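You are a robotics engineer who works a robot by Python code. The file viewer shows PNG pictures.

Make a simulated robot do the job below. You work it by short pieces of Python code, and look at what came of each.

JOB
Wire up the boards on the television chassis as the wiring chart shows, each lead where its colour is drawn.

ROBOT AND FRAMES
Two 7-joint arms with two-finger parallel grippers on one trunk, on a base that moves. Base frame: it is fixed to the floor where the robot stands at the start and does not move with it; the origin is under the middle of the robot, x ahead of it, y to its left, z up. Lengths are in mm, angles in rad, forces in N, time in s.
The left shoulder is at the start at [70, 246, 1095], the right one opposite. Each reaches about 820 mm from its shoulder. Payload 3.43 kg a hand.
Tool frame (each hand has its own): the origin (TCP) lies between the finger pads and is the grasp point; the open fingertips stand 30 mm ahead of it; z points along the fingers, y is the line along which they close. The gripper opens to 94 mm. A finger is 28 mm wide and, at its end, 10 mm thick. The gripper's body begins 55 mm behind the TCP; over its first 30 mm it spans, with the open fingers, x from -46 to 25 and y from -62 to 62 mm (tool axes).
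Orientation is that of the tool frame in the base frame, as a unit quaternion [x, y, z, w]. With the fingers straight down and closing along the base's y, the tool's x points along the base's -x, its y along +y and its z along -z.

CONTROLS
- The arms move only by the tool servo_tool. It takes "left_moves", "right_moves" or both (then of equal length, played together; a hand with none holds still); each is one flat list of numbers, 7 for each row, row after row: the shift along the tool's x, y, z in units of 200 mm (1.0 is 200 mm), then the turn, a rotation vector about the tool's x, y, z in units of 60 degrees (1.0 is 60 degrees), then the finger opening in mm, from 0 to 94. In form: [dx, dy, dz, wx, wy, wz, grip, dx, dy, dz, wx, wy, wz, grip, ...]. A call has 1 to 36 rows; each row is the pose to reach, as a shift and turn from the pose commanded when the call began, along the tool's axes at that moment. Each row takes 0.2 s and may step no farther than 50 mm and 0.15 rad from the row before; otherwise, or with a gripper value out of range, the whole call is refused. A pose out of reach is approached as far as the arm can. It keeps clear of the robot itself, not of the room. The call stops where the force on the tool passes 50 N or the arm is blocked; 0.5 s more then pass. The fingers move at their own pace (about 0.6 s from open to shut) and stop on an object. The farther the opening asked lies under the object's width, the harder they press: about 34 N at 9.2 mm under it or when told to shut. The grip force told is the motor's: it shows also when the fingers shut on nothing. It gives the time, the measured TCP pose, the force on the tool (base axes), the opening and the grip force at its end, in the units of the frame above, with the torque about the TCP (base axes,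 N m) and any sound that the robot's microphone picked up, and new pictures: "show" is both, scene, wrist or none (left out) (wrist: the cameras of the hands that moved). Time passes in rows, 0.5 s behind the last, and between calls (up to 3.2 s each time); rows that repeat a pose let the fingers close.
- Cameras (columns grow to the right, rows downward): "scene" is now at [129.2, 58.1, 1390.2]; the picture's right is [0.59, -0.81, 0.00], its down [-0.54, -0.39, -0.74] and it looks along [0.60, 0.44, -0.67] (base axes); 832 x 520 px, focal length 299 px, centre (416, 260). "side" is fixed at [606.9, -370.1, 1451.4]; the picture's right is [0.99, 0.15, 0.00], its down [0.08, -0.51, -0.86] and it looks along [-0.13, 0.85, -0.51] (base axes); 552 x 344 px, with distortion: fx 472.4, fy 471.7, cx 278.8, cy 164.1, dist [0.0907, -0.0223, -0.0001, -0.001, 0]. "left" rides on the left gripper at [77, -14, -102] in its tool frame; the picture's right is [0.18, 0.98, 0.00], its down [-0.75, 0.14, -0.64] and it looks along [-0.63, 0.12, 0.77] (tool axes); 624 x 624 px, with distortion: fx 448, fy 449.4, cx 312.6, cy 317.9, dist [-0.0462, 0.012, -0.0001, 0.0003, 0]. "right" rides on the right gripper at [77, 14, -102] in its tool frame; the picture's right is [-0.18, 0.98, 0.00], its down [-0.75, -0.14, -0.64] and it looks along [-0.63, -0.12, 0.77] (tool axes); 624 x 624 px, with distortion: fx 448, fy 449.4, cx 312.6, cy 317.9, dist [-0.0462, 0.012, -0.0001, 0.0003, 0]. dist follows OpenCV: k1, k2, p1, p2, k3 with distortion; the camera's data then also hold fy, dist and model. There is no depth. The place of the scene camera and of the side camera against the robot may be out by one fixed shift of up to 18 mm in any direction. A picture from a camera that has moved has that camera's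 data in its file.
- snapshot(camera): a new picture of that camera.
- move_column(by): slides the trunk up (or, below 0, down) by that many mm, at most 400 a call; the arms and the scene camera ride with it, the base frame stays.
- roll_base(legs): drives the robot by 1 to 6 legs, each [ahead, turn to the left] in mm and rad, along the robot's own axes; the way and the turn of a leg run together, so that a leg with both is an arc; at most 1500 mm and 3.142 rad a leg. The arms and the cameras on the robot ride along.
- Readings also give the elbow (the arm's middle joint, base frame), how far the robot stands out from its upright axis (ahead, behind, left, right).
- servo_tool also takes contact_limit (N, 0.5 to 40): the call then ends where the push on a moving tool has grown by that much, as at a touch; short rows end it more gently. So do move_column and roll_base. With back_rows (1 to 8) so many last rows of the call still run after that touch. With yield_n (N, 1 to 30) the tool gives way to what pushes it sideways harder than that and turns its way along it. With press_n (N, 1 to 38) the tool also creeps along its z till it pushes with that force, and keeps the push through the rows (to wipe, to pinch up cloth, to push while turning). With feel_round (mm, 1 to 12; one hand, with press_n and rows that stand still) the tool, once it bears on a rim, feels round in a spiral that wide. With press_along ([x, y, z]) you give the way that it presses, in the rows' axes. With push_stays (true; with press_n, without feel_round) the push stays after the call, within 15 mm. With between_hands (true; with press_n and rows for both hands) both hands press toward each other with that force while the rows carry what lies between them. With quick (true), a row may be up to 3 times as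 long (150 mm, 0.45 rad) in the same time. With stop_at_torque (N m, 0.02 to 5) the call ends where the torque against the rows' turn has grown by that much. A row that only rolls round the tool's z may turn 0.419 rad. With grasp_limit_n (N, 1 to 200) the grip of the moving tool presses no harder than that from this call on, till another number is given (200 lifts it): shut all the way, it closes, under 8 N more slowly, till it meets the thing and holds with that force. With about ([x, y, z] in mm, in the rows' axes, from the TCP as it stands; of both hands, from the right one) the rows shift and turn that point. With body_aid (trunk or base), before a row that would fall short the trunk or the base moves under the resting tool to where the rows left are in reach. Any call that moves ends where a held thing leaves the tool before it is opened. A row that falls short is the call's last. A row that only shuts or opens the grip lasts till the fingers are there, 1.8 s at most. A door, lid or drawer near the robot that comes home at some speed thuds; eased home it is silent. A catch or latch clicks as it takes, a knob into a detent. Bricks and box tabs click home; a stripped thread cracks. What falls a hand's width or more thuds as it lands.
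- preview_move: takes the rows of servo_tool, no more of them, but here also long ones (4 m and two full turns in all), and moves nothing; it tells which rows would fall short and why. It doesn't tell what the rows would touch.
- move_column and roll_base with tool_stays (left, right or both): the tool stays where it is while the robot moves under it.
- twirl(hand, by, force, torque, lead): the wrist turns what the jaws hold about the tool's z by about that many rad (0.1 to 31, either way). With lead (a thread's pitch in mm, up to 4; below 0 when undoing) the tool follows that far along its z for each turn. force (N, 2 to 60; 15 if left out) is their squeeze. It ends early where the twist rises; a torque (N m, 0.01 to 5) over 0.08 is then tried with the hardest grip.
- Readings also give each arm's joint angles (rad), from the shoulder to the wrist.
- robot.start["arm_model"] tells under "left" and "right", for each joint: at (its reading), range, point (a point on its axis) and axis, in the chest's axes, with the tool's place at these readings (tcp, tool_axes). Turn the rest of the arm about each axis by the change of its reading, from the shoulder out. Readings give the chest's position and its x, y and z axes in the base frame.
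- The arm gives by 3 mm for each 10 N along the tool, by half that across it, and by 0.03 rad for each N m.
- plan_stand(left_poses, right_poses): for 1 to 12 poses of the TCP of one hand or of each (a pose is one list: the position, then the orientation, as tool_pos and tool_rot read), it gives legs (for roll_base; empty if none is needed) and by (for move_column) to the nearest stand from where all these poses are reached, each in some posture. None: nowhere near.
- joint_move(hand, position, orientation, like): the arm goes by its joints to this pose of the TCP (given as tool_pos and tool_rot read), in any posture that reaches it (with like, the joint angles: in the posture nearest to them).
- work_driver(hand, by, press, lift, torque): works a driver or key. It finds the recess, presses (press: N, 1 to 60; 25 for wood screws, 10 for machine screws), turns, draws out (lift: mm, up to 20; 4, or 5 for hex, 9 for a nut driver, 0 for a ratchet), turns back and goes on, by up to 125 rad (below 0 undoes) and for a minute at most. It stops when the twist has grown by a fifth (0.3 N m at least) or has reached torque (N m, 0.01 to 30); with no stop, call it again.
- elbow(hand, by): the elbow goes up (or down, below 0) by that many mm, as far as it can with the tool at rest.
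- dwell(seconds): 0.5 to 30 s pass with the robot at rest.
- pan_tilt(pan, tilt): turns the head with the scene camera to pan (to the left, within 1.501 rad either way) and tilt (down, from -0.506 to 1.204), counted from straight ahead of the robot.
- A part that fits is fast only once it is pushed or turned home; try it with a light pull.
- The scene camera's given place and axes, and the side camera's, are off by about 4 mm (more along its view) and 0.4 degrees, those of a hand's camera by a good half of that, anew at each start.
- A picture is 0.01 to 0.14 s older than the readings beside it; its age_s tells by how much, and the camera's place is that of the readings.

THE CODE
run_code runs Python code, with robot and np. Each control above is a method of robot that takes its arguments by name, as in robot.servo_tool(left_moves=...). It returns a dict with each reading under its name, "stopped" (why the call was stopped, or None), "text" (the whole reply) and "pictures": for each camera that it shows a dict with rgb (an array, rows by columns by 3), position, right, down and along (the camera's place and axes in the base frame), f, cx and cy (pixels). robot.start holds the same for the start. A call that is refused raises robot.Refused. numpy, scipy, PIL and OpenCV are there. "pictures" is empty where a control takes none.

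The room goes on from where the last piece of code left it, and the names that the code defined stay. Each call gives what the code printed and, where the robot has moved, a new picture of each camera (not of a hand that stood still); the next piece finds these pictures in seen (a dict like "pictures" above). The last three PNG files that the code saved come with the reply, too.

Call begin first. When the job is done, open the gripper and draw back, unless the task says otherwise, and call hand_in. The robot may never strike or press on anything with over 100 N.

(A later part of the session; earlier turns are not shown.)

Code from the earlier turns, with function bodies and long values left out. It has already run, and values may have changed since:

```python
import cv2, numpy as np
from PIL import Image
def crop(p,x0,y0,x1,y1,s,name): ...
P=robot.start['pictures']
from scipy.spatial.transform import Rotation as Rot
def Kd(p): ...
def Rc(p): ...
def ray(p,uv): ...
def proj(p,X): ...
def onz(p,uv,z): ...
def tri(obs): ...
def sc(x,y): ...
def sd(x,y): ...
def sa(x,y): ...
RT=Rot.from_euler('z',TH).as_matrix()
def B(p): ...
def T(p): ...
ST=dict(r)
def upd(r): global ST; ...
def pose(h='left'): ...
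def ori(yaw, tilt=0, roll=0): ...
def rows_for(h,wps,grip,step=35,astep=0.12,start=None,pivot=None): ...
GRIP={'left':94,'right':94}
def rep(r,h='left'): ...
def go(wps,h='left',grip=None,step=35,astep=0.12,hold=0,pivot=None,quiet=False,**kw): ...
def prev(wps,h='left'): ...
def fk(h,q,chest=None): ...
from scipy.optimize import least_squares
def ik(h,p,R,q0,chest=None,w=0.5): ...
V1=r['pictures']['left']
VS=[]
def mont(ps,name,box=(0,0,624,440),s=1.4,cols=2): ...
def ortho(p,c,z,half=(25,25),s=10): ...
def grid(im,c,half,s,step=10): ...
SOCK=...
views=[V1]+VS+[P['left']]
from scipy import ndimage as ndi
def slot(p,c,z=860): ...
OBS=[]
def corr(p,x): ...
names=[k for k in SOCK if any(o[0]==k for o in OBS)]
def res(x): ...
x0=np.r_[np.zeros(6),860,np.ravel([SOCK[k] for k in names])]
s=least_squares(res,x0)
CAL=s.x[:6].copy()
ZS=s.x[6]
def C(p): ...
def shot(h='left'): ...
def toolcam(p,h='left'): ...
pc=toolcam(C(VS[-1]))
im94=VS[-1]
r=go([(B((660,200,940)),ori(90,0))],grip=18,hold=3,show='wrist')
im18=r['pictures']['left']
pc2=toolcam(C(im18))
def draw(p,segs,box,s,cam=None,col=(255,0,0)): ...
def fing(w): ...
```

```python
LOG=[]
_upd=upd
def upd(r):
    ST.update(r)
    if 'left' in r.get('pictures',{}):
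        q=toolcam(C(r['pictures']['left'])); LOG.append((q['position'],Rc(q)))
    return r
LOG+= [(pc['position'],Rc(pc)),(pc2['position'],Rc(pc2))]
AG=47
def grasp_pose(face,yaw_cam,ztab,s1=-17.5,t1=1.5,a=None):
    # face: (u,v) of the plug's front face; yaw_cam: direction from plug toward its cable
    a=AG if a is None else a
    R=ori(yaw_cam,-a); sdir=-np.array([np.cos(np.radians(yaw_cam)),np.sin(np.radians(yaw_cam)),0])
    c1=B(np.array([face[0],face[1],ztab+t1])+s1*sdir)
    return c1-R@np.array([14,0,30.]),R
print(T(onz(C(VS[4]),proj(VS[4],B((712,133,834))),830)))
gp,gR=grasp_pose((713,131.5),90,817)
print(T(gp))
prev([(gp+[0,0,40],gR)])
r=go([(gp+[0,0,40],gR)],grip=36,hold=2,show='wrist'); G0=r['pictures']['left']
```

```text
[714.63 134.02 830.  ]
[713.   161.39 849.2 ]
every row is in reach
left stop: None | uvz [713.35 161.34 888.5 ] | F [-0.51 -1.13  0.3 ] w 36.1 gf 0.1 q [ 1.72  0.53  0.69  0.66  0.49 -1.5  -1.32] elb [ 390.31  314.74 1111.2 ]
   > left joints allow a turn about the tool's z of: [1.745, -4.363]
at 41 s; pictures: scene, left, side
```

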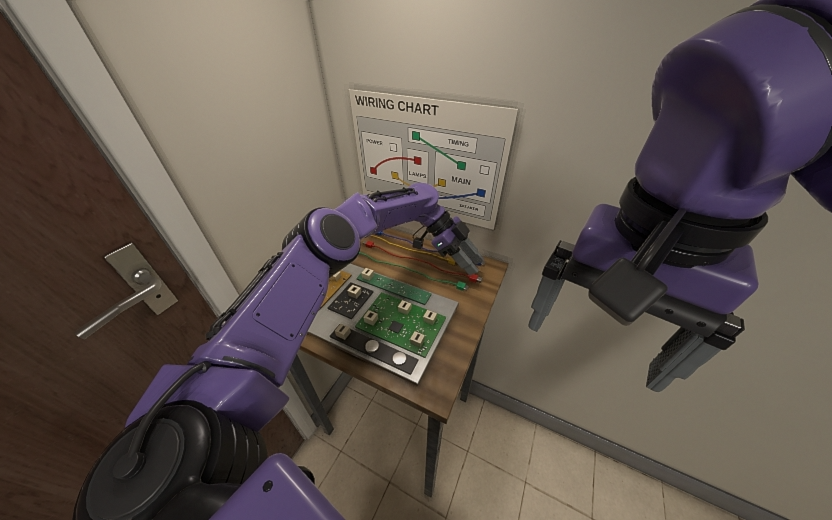

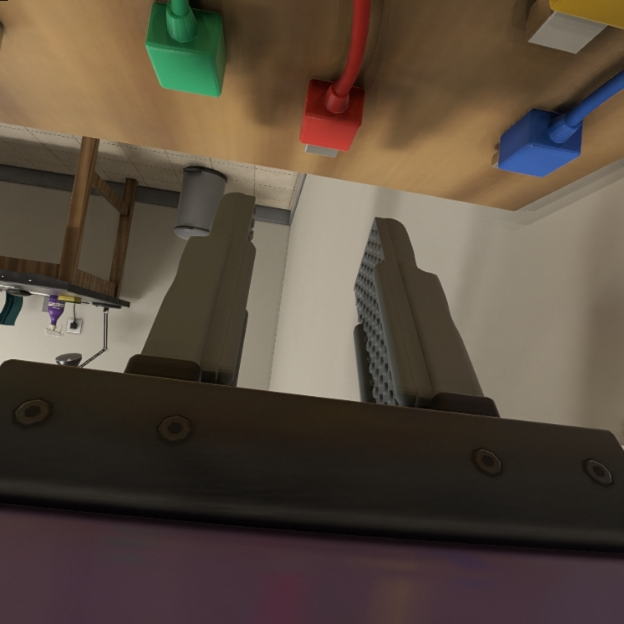

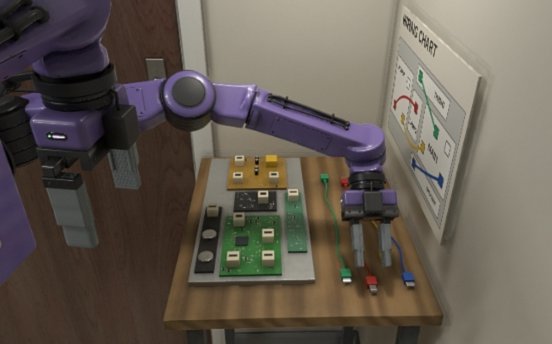

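```python
from scipy.spatial import ConvexHull
def score(rgb,col):
    f=rgb.astype(np.float32)+4; R,G,Bl=f[...,0],f[...,1],f[...,2]
    if col=='red': return (R-G)/(R+G)-0.28
    if col=='green': return (G-R)/(R+G)-0.12
    if col=='blue': return (Bl-R)/(Bl+R)-0.12
    if col=='yellow': return (R-Bl)/(R+Bl)-0.51
DIM=np.array([18.,20.,12.])
# plug frame: origin centre of the front face, x width, y toward the cable, z thickness
def boxpts(o,R,dim=None,y0=0):
    w,l,t=DIM if dim is None else dim
    return np.array([[sx*w/2,y0+sy*l,sz*t/2] for sx in(-1,1) for sy in(0,1) for sz in(-1,1)])@R.T+o
BE=[(i,j) for i in range(8) for j in range(i+1,8) if bin(i^j).count('1')==1]
TONG={'red':(12,11,8),'yellow':(12,11,8),'green':(14,8,4.5),'blue':(14,8,4.5)}
def segs(o,R,col=None):
    X=boxpts(o,R); out=[[X[i],X[j]] for i,j in BE]
    if col:
        X=boxpts(o,R,TONG[col],-TONG[col][1]); out+=[[X[i],X[j]] for i,j in BE]
    return out
def edges(p,X,col,rng=5):
    sc_=score(p['rgb'],col); uv=proj(p,X); hv=ConvexHull(uv).vertices; out=[]
    for a,b in zip(hv,np.roll(hv,-1)):
        d=uv[b]-uv[a]; L=np.linalg.norm(d)
        if L<6: continue
        n=np.array([d[1],-d[0]])/L
        for t in np.linspace(.2,.8,max(2,int(L/4))):
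            q=uv[a]+t*d; ss=np.arange(-rng,rng+.01,.25); pts=q+ss[:,None]*n
            if pts.min()<1 or pts.max()>622: continue
            v=ndi.map_coordinates(sc_,pts[:,::-1].T,order=1)
            if v[0]<0.03 or v[-1]>-0.03: continue
            k=np.argmax(v<0); e=ss[k-1]+.25*v[k-1]/(v[k-1]-v[k])
            out.append((a,b,t,n,q+e*n))
    return out
def fitbox(ps,col,f,x0,prior,rngs=(8,5,3,3)):
    x=np.array(x0,float)
    for rng in rngs:
        E=[edges(p,f(x),col,rng) for p in ps]
        def res(y):
            X=f(y); out=[]
            for p,e in zip(ps,E):
                uv=proj(p,X); out+=[(uv[a]+t*(uv[b]-uv[a])-q)@n for a,b,t,n,q in e]
            return np.r_[out,(y-x0)/np.array(prior)]
        s=least_squares(res,x,loss='soft_l1',f_scale=0.7); x=s.x
    print(col,'fit',x,'n',[len(e) for e in E],'rms %.2f'%np.sqrt(np.mean(s.fun[:-len(x)]**2)))
    return x
def lying(u,v,zc,yawc,pitch=0,roll=0):
    return B((u,v,zc)),RT@Rot.from_euler('ZXY',[yawc-90,pitch,roll],degrees=True).as_matrix()
def crops(ps,sgs,ctr,name,half=60,s=5):
    ims=[]
    for p in ps:
        c=np.round(proj(p,ctr)).astype(int); ims.append(draw(p,sgs,(c[0]-half,c[1]-half,c[0]+half,c[1]+half),s,col=(255,255,255)))
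    Image.fromarray(np.hstack(ims)).save(name)
f=lambda x: boxpts(*lying(*x[:4]),dim=x[4:7])
ps=[C(VS[4]),C(im18),C(G0)]
for col,x0,nm in [('red',(714.3,133,824,90,18,20,13),'a.png'),('green',(671,153,824,90,18,20,13),'b.png'),('yellow',(753,208,824,90,18,20,13),'c.png')]:
    x=fitbox(ps,col,f,x0,[10,10,10,10,5,5,5],rngs=(10,8,5,3,3)); DIM=x[4:7]
    crops(ps,segs(*lying(*x[:4]),col),lying(*x[:4])[0],nm,half=55)
```

```text
red fit [714.33 134.21 825.79  90.08  17.71  19.83  11.89] n [35, 1, 49] rms 0.77
green fit [671.08 155.34 825.76  89.68  17.04  18.91  12.57] n [34, 10, 57] rms 0.95
yellow fit [754.58 210.44 825.61  91.46  14.29  18.47  13.59] n [18, 30, 2] rms 1.30
at 41 s; pictures: a.png, b.png, c.png
```

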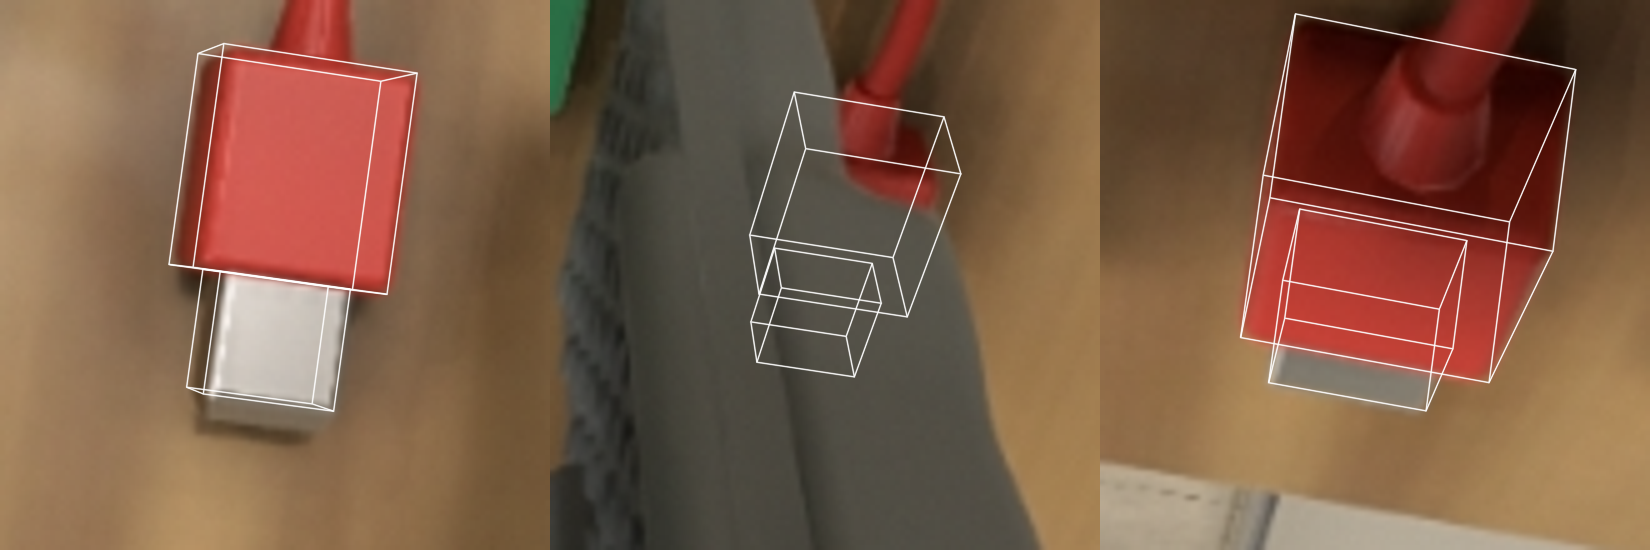

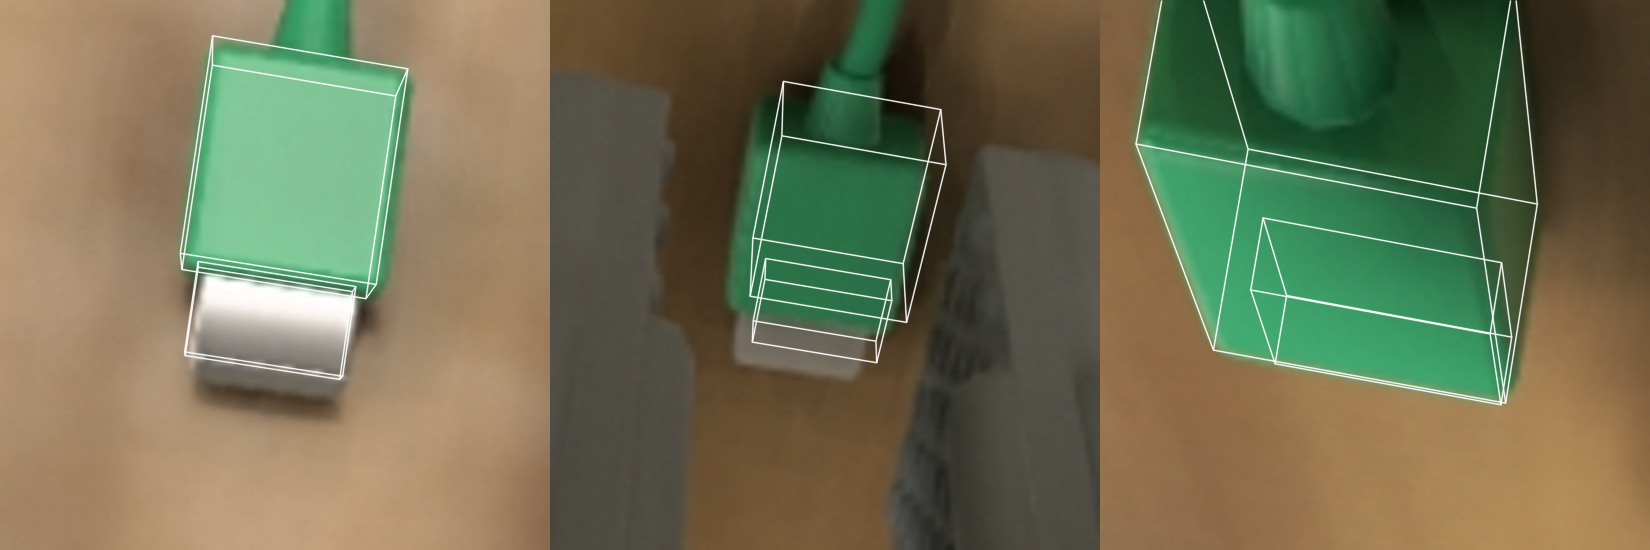

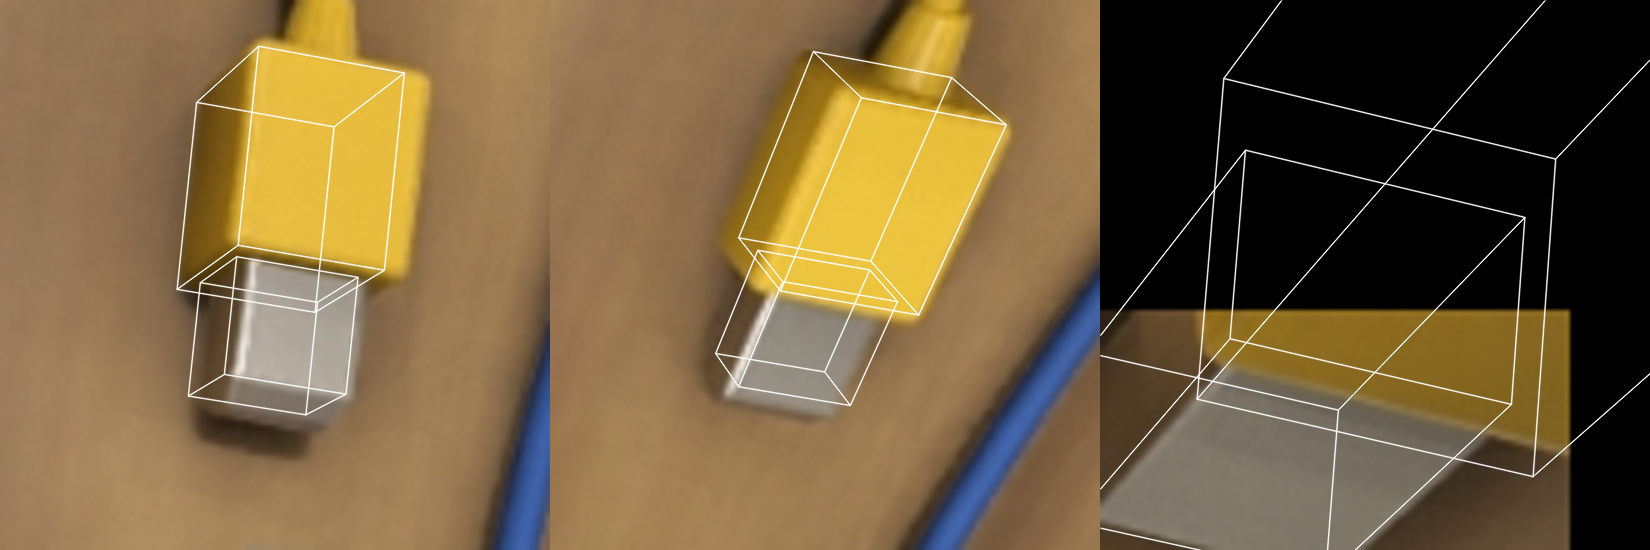

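```python
DIM=np.array([18.,20.,12.]); TONG={'red':(12,13,8),'yellow':(12,13,8),'green':(14,10,4.5),'blue':(14,10,4.5)}
ZT=819.8
gp,gR=grasp_pose((714.3,134.2),90,ZT); print(T(gp))
r=go([(gp+[0,0,8],gR)],hold=2,step=15,show='wrist'); G1=r['pictures']['left']
p1,R1=pose()
r=go([(p1+[0,0,-12],R1)],step=1.5,contact_limit=3,show='wrist'); G2=r['pictures']['left']
p2,R2=pose(); print('corner',T(p2+R2@[14,0,30]))
print([l[0] for l in LOG])
```

```text
[714.3  164.09 852.  ]
left stop: None | uvz [715.15 163.46 859.8 ] | F [-0.59  0.11  0.6 ] w 36.1 gf 0.1 q [ 1.63  0.5   0.71  0.56  0.51 -1.52 -1.35] elb [ 395.22  304.63 1088.1 ]
   > left joints allow a turn about the tool's z of: [1.745, -4.363]
left stop: stopped in row 8 (left hand): the force on the tool changed by as much as was asked; the commanded pose now lies on the row's line, as far along as the tool got | uvz [712.75 163.68 850.6 ] | F [0.04 0.81 0.1 ] w 36.1 gf 0.1 q [ 1.61  0.49  0.71  0.55  0.51 -1.52 -1.37] elb [ 393.75  302.66 1083.2 ]
   > left joints allow a turn about the tool's z of: [1.745, -4.363]
   > stopped in row 8 (left hand): the force on the tool changed by as much as was asked; the commanded pose now lies on the row's line, as far along as the tool got
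corner [712.72 151.22 819.93]
[array([ 75.76, -11.5 , -98.94]), array([ 74.93, -12.8 , -99.11]), array([ 75.78, -12.8 , -99.21]), array([  75.41,  -12.77, -100.33]), array([ 74.69, -12.49, -98.65])]
at 45 s; pictures: scene, left, side
```

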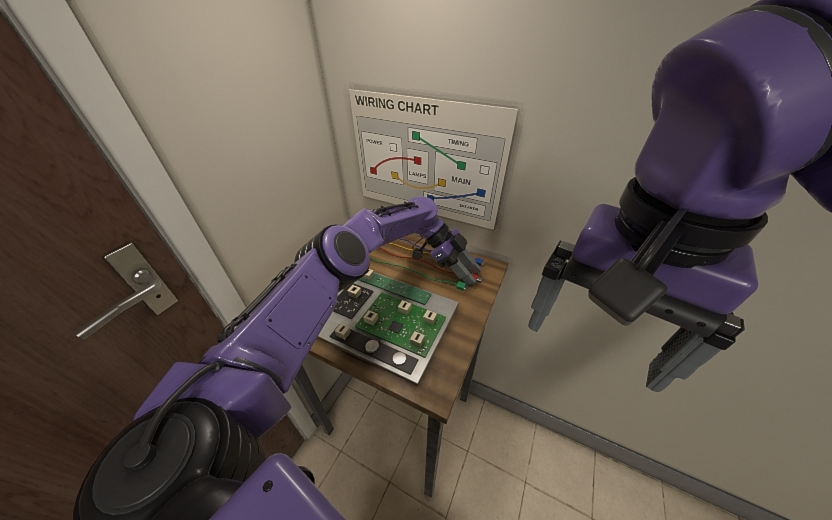

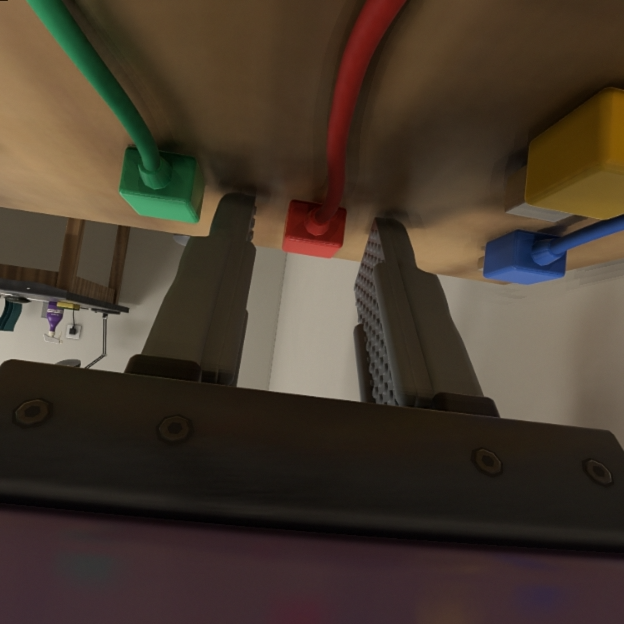

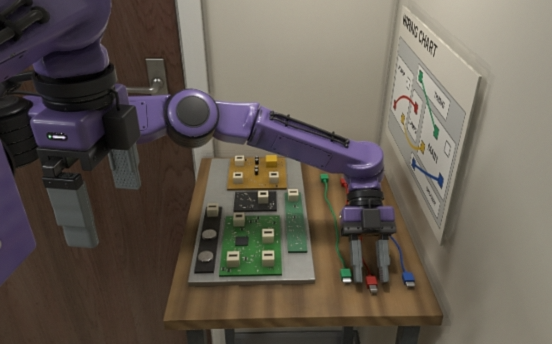

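```python
CT_R=Rot.from_matrix([l[1] for l in LOG]).mean().as_matrix(); CT_p=np.array([75.5,-11.9,-99.2])
print([Rot.from_matrix(CT_R.T@l[1]).as_rotvec()*1000 for l in LOG])
def tool_from(p):
    q=C(p); R=Rc(q)@CT_R.T; return q['position']-R@CT_p,R
def TC(p):
    q=dict(p); q['position']=CT_p; q['right'],q['down'],q['along']=CT_R.T; return q
for g in (G0,G1,G2):
    p,R=tool_from(g); print(T(p),Rot.from_matrix(gR.T@R).as_rotvec()*1000)
    x=fitbox([C(g)],'red',lambda x: boxpts(*lying(x[0],x[1],825.8,x[2])),(714.3,134.2,90),[10,2,2])
def rel(d=(0,0,0),rv=(0,0,0),h='left',grip=None,n=1,hold=0,pivot=(0,0,0),quiet=False,**kw):
    # shift d (table axes, mm) of the pivot and turn rv (table axes, deg), from the commanded pose
    p0,R0=pose(h); grip=GRIP[h] if grip is None else grip; GRIP[h]=grip; pv=np.array(pivot,float); rows=[]
    for i in range(1,n+1):
        w=R0.T@B(np.radians(rv))*i/n
        t=R0.T@B(d)*i/n+pv-Rot.from_rotvec(w).apply(pv)
        rows.append(list(t/200)+list(w/np.radians(60))+[grip])
    rows+=[rows[-1]]*hold
    r=upd(robot.servo_tool(**{h+'_moves':[float(x) for row in rows for x in row]},**kw))
    if not quiet: rep(r,h)
    return r
r=rel((0.5,0,1.3),hold=1,show='wrist'); G3=r['pictures']['left']; print(T(tool_from(G3)[0]))
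r=rel(grip=0,hold=5,show='wrist'); G4=r['pictures']['left']; print(T(tool_from(G4)[0]))
```

```text
[array([-1.53, -0.86, -1.13]), array([-0.02, -4.8 , -0.13]), array([ 0.69,  0.63, -0.94]), array([0.28, 1.47, 1.17]), array([0.57, 3.56, 1.02])]
[712.52 161.56 888.21] [-0.4  -1.18  2.14]
red fit [714.36 134.28  90.91] n [49] rms 0.48
[714.47 164.25 860.58] [ 0.13 -1.    2.09]
red fit [714.65 132.07  90.4 ] n [43] rms 0.49
[712.59 162.78 850.69] [-0.78 -1.06  1.82]
red fit [713.91 131.85  90.84] n [40] rms 0.50
left stop: None | uvz [714.41 163.89 851.6 ] | F [-0.19  0.64 -0.9 ] w 36.1 gf 0.1 q [ 1.6   0.49  0.72  0.54  0.52 -1.52 -1.36] elb [ 394.07  301.58 1082.4 ]
   > left joints allow a turn about the tool's z of: [1.745, -4.363]
[714.14 162.7  850.67]
left stop: None | uvz [714.53 163.97 852.1 ] | F [-0.91  0.57  0.8 ] w 16.9 gf 34.1 q [ 1.6   0.49  0.72  0.53  0.52 -1.53 -1.36] elb [ 392.21  299.68 1079.3 ]
   > left joints allow a turn about the tool's z of: [1.745, -4.363]
[714.2  162.67 851.13]
at 47 s; pictures: scene, left, side
```

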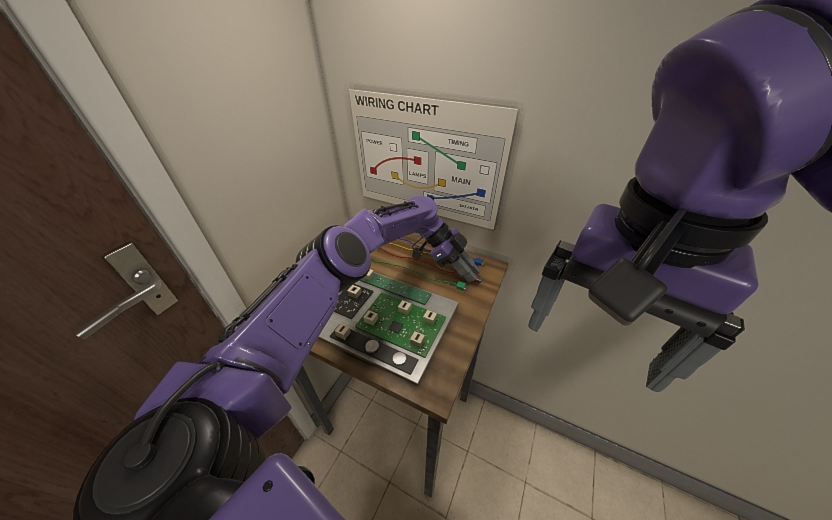

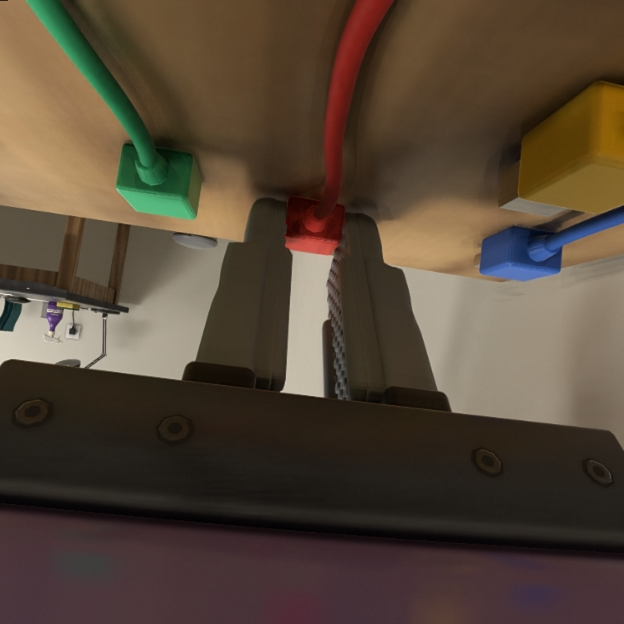

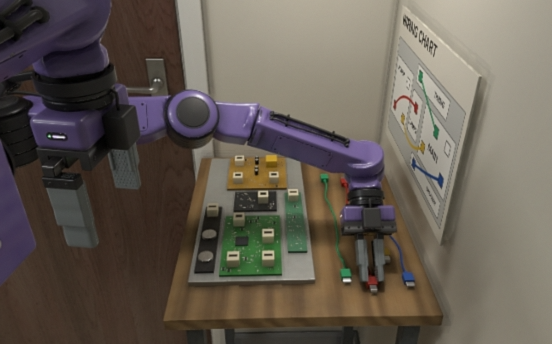

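```python
def nominal_inhand(s1=-17.5,t1=1.2,a=None):
    p,R=grasp_pose((0,0),90,0,s1,t1,a); o,Rp=lying(0,0,6,90)
    return R.T@(o-p),R.T@Rp
def inhand(p,col,o0,R0,prior=(2,0.7,2,1.5,1.5,1.5),name='a.png'):
    def po(x): return o0+R0@x[:3],R0@Rot.from_rotvec(np.radians(x[3:6])).as_matrix()
    x=fitbox([TC(p)],col,lambda x: boxpts(*po(x)),np.zeros(6),prior,rngs=(6,4,3,3))
    o,R=po(x)
    if name: crops([TC(p)],segs(o,R,col),o,name,half=55,s=7)
    return o,R
o0,R0=nominal_inhand()
o,R=inhand(G4,'red',o0,R0,name=None)
r=rel((0,10,60),n=6,hold=2,show='wrist'); G5=r['pictures']['left']
HO,HR=inhand(G5,'red',o0,R0)
```

```text
red fit [ 2.1  -0.18  0.34 -0.73  0.15  4.57] n [35] rms 0.84
left stop: None | uvz [714.23 173.17 913.1 ] | F [-0.73 -0.68  0.5 ] w 16.9 gf 34.5 q [ 1.76  0.56  0.69  0.66  0.49 -1.55 -1.28] elb [ 388.25  318.56 1120.2 ]
   > left joints allow a turn about the tool's z of: [1.92, -4.363]
red fit [ 0.13 -1.3   0.13 -0.32  0.32 -1.35] n [41] rms 0.44
at 49 s; pictures: scene, left, side, a.png
```

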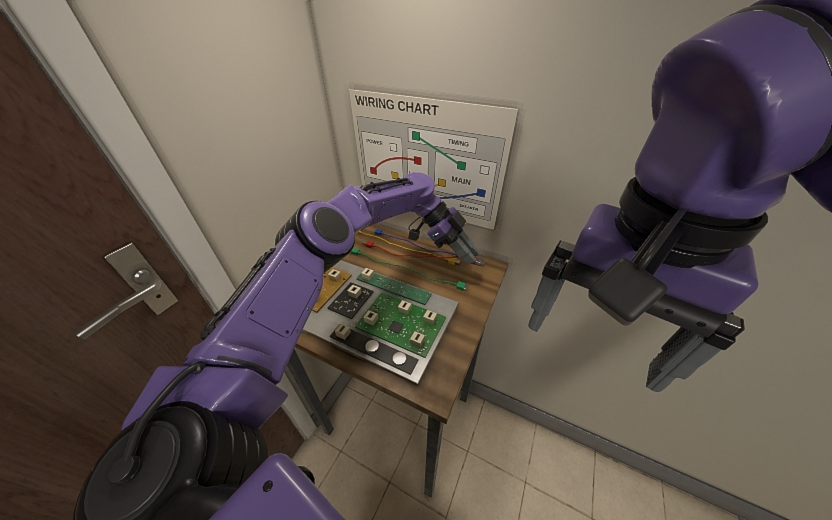

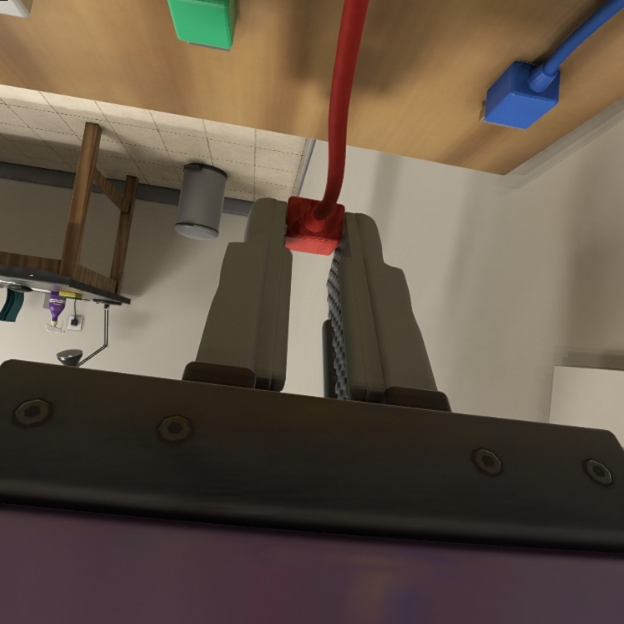

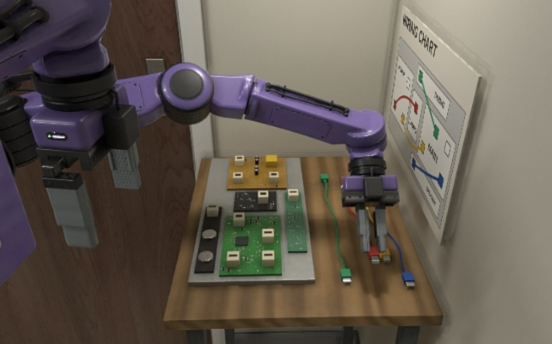

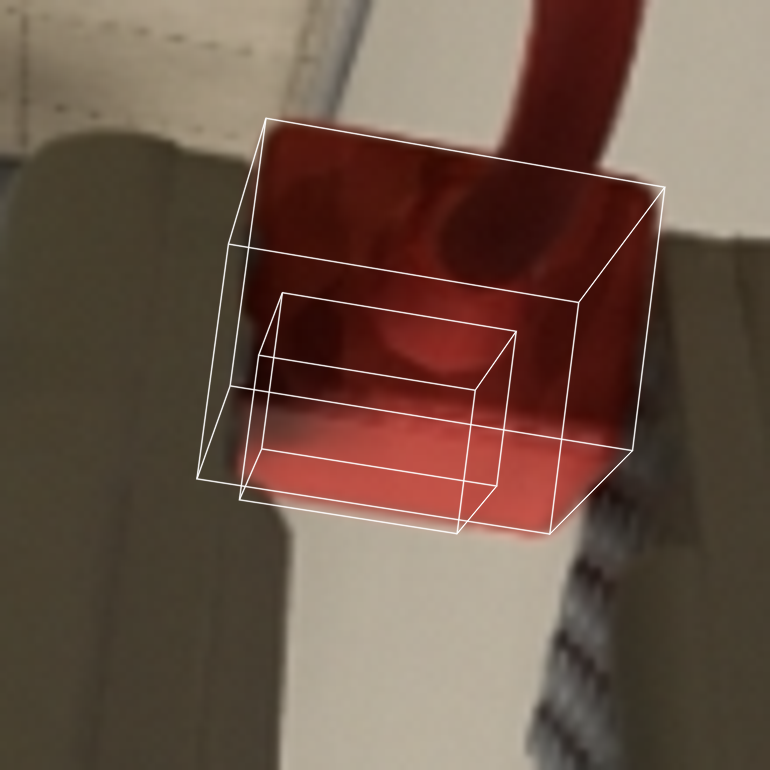

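```python
def inhand(p,col,o0,R0,prior=(0.3,0.5,2,1.5,0.2,0.2),name='a.png'):
    def po(x): return o0+R0@x[:3],R0@Rot.from_rotvec(np.radians(x[3:6])).as_matrix()
    x=fitbox([TC(p)],col,lambda x: boxpts(*po(x)),np.zeros(6),prior,rngs=(6,4,3,3))
    o,R=po(x)
    if name: crops([TC(p)],segs(o,R,col),o,name,half=55,s=6)
    return o,R
HO,HR=inhand(G5,'red',o0,R0,name=None)
def tool_for(u,v,z,yawc=90,pitch=90,roll=0):
    o,Rp=lying(u,v,z,yawc,pitch,roll); R=Rp@HR.T; return o-R@HO,R
wps=[tool_for(680,220,920,90,30),tool_for(590,330,930,90,75)]
prev(wps)
r=go(wps,step=20,astep=0.08,hold=2,pivot=HO,show='wrist')
```

```text
red fit [ 0.46 -0.65  0.26 -0.1  -0.04  0.04] n [40] rms 0.83
every row is in reach
left stop: None | uvz [589.36 313.49 964.6 ] | F [ 0.13 -0.43 -0.5 ] w 16.9 gf 34.3 q [ 2.53  0.19 -0.05  1.59 -0.37 -1.25 -0.79] elb [ 307.12  252.44 1308.4 ]
   > left joints allow a turn about the tool's z of: [2.793, -2.443]
at 53 s; pictures: scene, left, side
```

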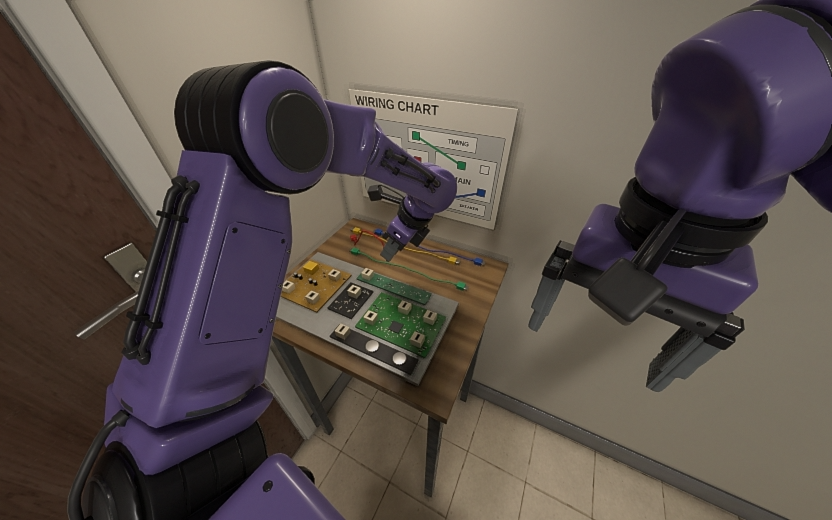

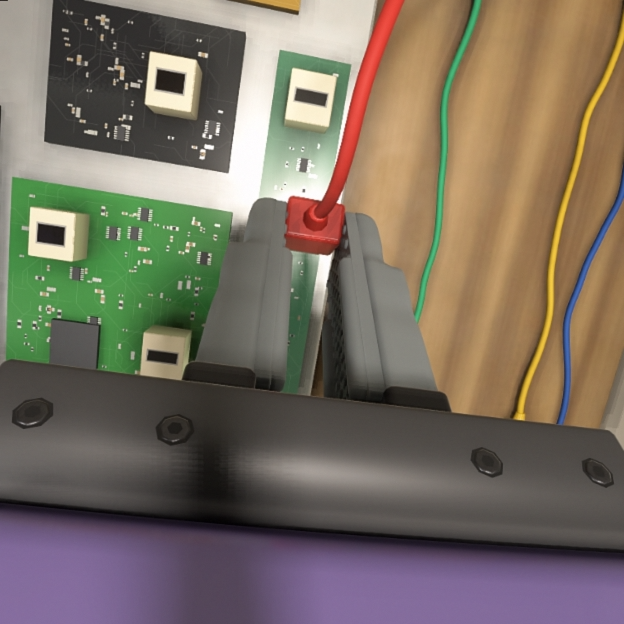

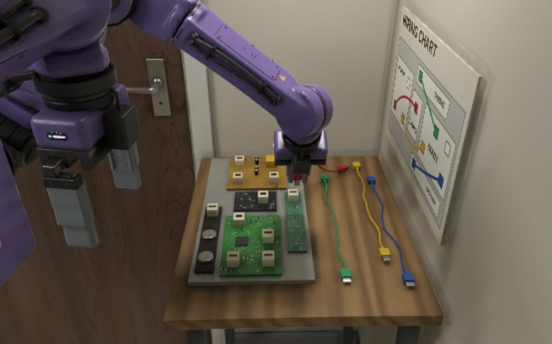

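```python
def ov(sbox=(270,180,520,380),dbox=(170,100,450,320)):
    a=shot('scene'); b=shot('side')
    crop(a,*sbox,4,'b.png'); crop(b,*dbox,4,'c.png'); return a,b
a,b=ov()
print(T(onz(b,(343,169),826)),T(onz(a,(354,240),826)))
```

```text
[718.79 543.18 826.  ] [703.34 523.93 826.  ]
at 53 s; pictures: b.png, c.png
```

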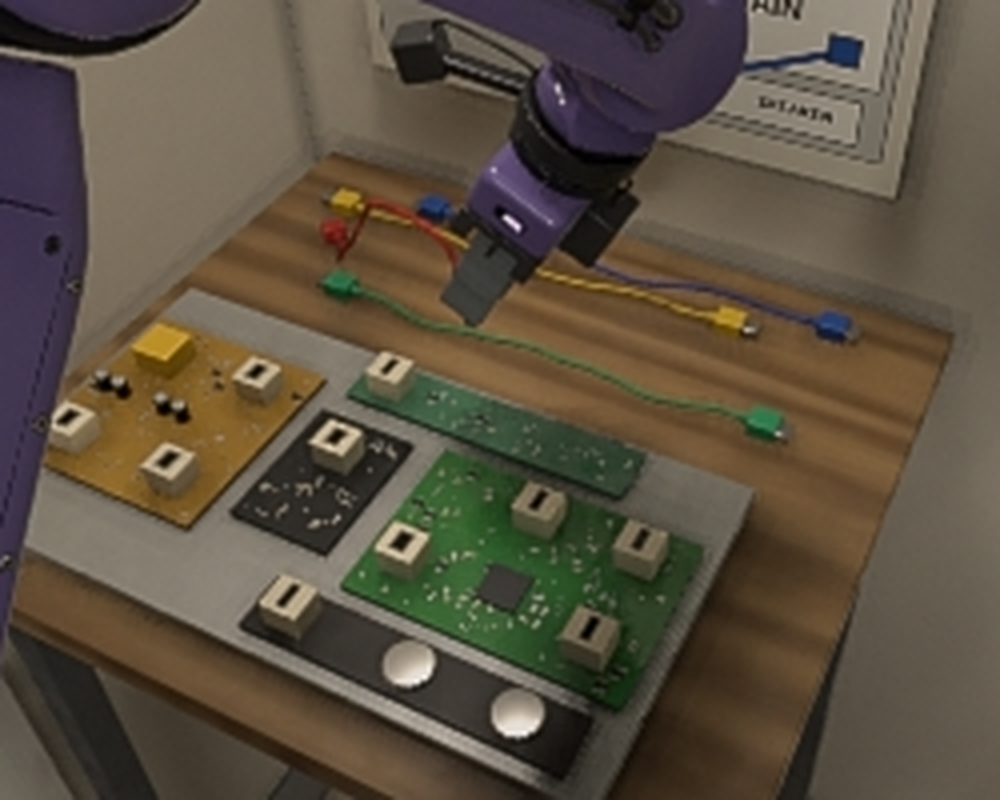

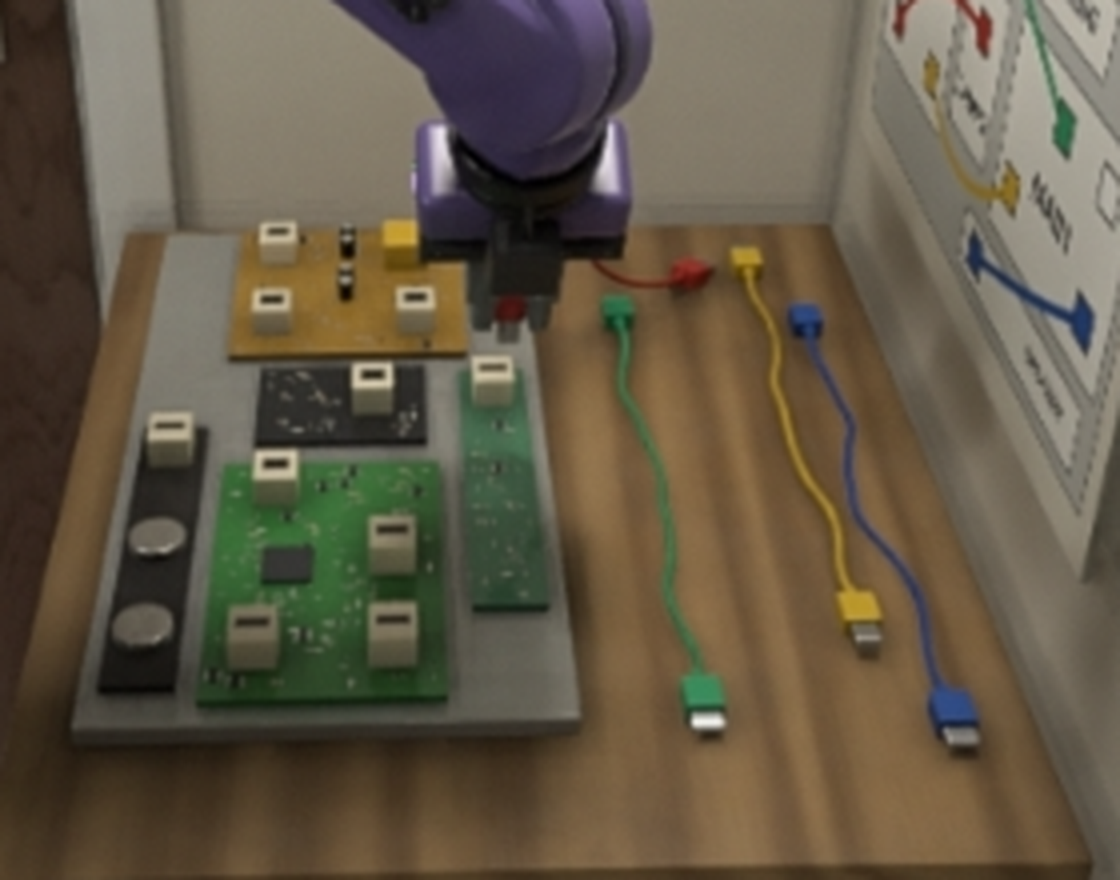

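```python
su,sv=SOCK['pw_red']
wps=[tool_for(530,365,925,90,90),tool_for(480,440,915),tool_for(su,sv,902)]
prev(wps)
r=go(wps,step=15,astep=0.08,hold=3,pivot=HO,show='wrist'); G=r['pictures']['left']
a,b=ov()
```

```text
every row is in reach
left stop: None | uvz [458.93 523.05 931.8 ] | F [ 0.32 -1.07 -0.5 ] w 16.9 gf 34.5 q [ 2.66  0.24 -0.57  2.02 -1.05 -0.75 -0.74] elb [ 275.64  289.02 1331.3 ]
   > left joints allow a turn about the tool's z of: [2.443, -5.411]
at 58 s; pictures: scene, left, side, b.png, c.png
```

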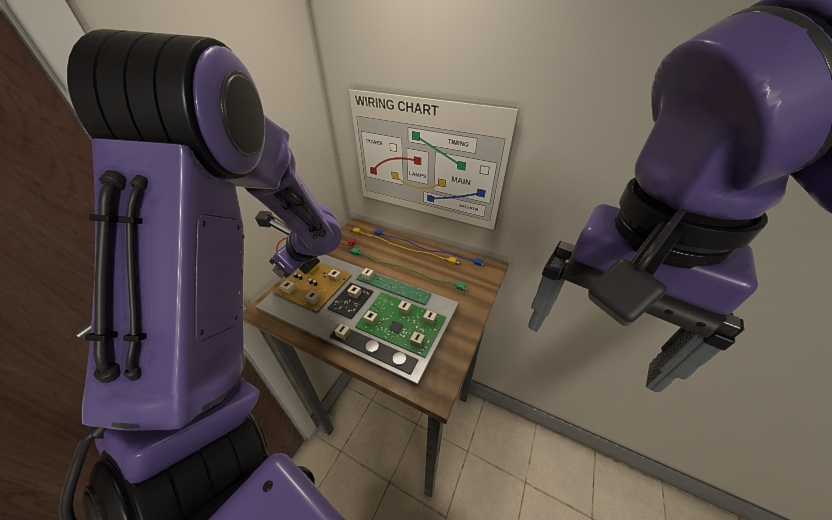

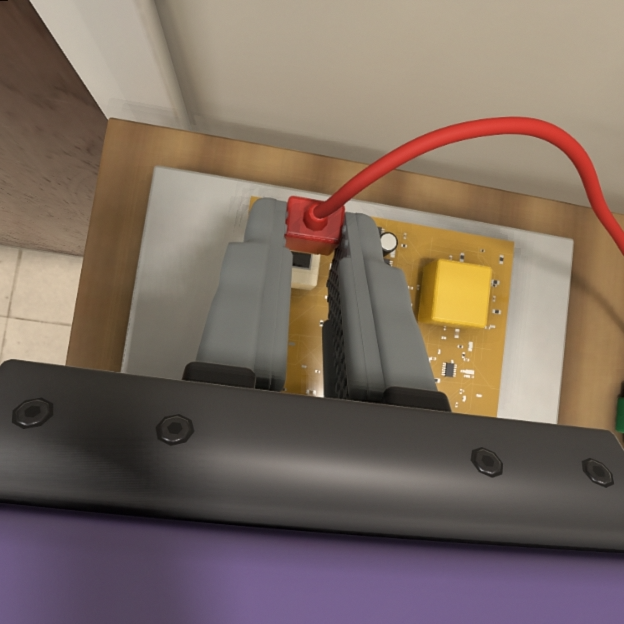

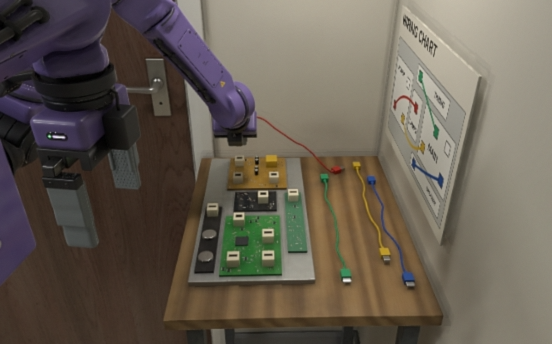

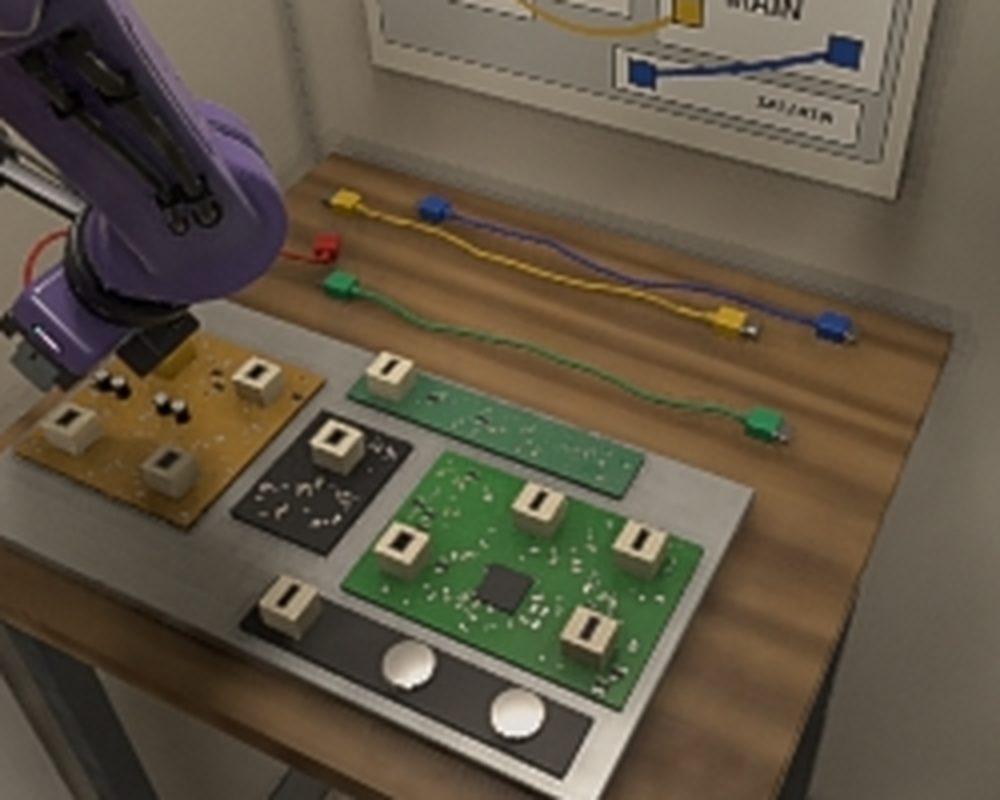

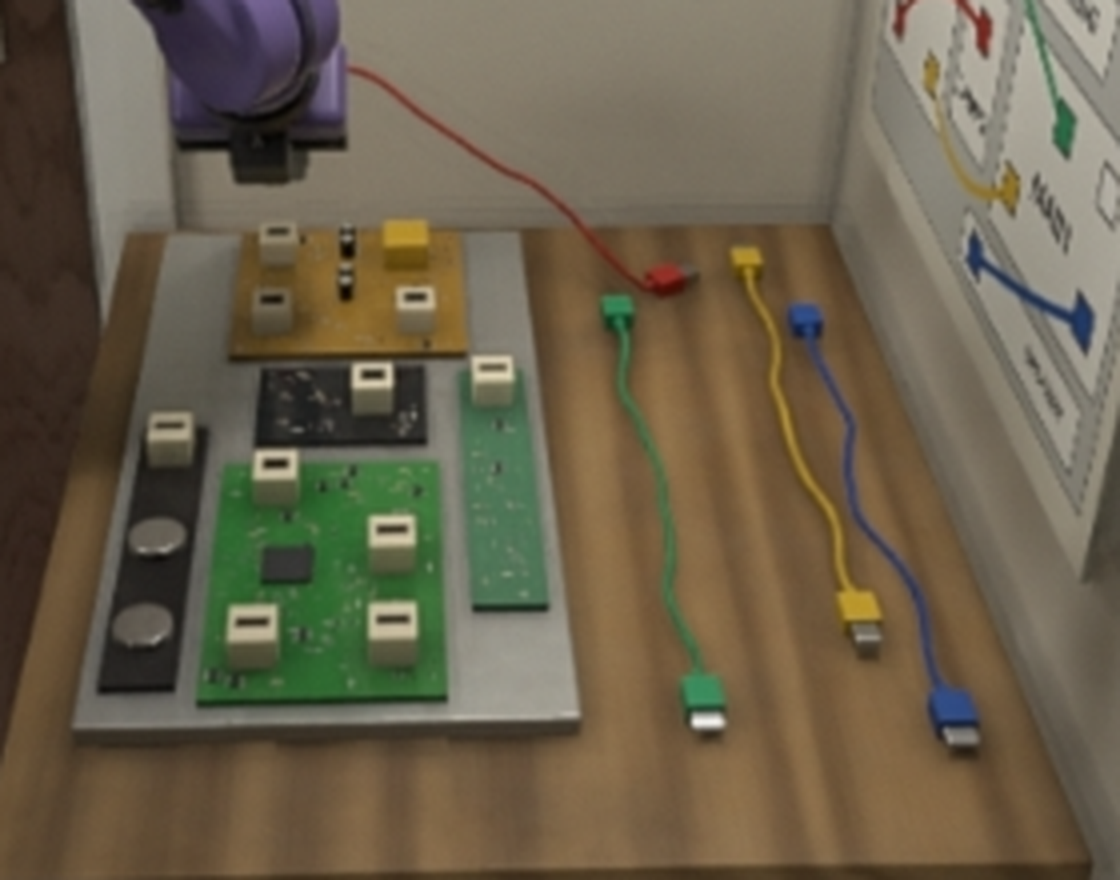

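```python
def gmask(p,w):
    # True where the world is seen (not gripper, not a lead)
    m=np.full((624,624),255,np.uint8)
    cv2.fillPoly(m,[np.array([[0,345],[624,418],[624,624],[0,624]])],0)
    t=TC(p)
    for sg in(-1,1):
        X=np.array([[x,sg*y,z] for x in(-16,16) for y,z in((w/2-3,32),(w/2+13,32),(w/2+20,2),(w/2+24,-55),(w/2-3,-55))])
        cv2.fillConvexPoly(m,cv2.convexHull(np.round(proj(t,X)).astype(np.int32)),0)
    m[cv2.dilate((score(p['rgb'],'red')>0.02).astype(np.uint8),np.ones((7,7)))>0]=0
    m[cv2.dilate((p['rgb'].min(2)>245).astype(np.uint8),np.ones((1,1)))>0]=255
    return m
def orth2(p,w,c,z,half,s=3):
    im=ortho(p,c,z,half,s).astype(np.float32).mean(2)
    q=dict(p); q['rgb']=gmask(p,w); m=ortho(q,c,z,half,s)>250
    mf=m.astype(np.float32); hp=im-cv2.GaussianBlur(im*mf,(0,0),2*s)/(cv2.GaussianBlur(mf,(0,0),2*s)+1e-6)
    hp=cv2.GaussianBlur(np.clip(hp,-40,40)*mf,(0,0),0.3*s)
    return hp,cv2.erode(m.astype(np.uint8),np.ones((3,3)))>0
def socmask(p,c,z,half,s):
    m=np.ones((int(2*half[1]*s),int(2*half[0]*s)),np.uint8); o=T(p['position'])
    obs=[(k[0],k[1],13,ZS) for k in SOCK.values()]+[(538,547,17,857),(498,555,14,857),(500,500,14,857)]
    for u,v,h,zt in obs:
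        X=[]
        for zz in(z,zt):
            for du in(-h,h):
                for dv in(-h,h):
                    q=np.array([u+du,v+dv,zz]); q=o+(q-o)*(z-o[2])/(q[2]-o[2]); X.append([(q[0]-c[0]+half[0])*s,(c[1]+half[1]-q[1])*s])
        cv2.fillConvexPoly(m,cv2.convexHull(np.round(X).astype(np.int32)),0)
    return m>0
def register(pa,wa,pb,wb,c,z,half=(60,60),s=3,R=5):
    # shift (u,v) such that a feature at x in view a appears at x+shift in view b
    A,ma=orth2(pa,wa,c,z,half,s); Bm,mb=orth2(pb,wb,c,z,half,s)
    ma&=socmask(pa,c,z,half,s); mb&=socmask(pb,c,z,half,s)
    k=int(R*s); A=(A*ma)[k:-k,k:-k]; ma=ma[k:-k,k:-k].astype(np.float32); Bm=Bm*mb; mb=mb.astype(np.float32)
    cc=lambda x,y: cv2.matchTemplate(np.ascontiguousarray(x,np.float32),np.ascontiguousarray(y,np.float32),cv2.TM_CCORR)
    N=cc(Bm,A)/np.sqrt(cc(Bm*Bm,ma)*cc(mb,A*A)+1e-6)
    i,j=np.unravel_index(np.argmax(N[1:-1,1:-1]),np.array(N.shape)-2); i+=1;j+=1
    sub=lambda a,b,c_: 0.5*(a-c_)/(a-2*b+c_)
    return np.array([(j+sub(*N[i,j-1:j+2])-k)/s,-(i+sub(*N[i-1:i+2,j])-k)/s]),N[i,j],cc(mb,ma)[i,j]/s/s
for z in (830,833,836,839,842):
    print(z,[np.round(np.r_[q[0],q[1]],2) for q in (register(C(V1),94,C(VS[0]),94,(500,500),z),register(C(P['left']),94,C(VS[0]),94,(500,500),z),register(C(VS[3]),94,C(VS[9]),94,(490,230),z),register(C(VS[3]),94,C(VS[8]),94,(490,260),z),register(C(VS[1]),94,C(VS[2]),94,(490,380),z))])
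```

```text
830 [array([ 0.99, -1.93,  0.64]), array([-0.95, -1.84,  0.66]), array([ 0.  , -3.67,  0.76]), array([-1.93, -1.88,  0.18]), array([3.61, 1.91, 0.66])]
833 [array([ 0.56, -0.72,  0.72]), array([-0.69, -1.15,  0.75]), array([-0.07, -2.08,  0.75]), array([-1.2 , -6.73,  0.64]), array([2.34, 0.83, 0.66])]
836 [array([0.17, 0.46, 0.77]), array([-0.4 , -0.48,  0.81]), array([-0.16, -0.51,  0.74]), array([-0.6 , -2.45,  0.85]), array([ 1.07, -0.27,  0.66])]
839 [array([-0.21,  1.62,  0.83]), array([-0.11,  0.17,  0.79]), array([-0.25,  1.06,  0.75]), array([0.  , 0.5 , 0.85]), array([-0.19, -1.36,  0.61])]
842 [array([-0.58,  2.75,  0.83]), array([0.15, 0.8 , 0.72]), array([-0.33,  2.64,  0.76]), array([0.61, 3.44, 0.86]), array([-1.45, -2.42,  0.61])]
at 58 s; pictures: none, as the robot has not moved
```

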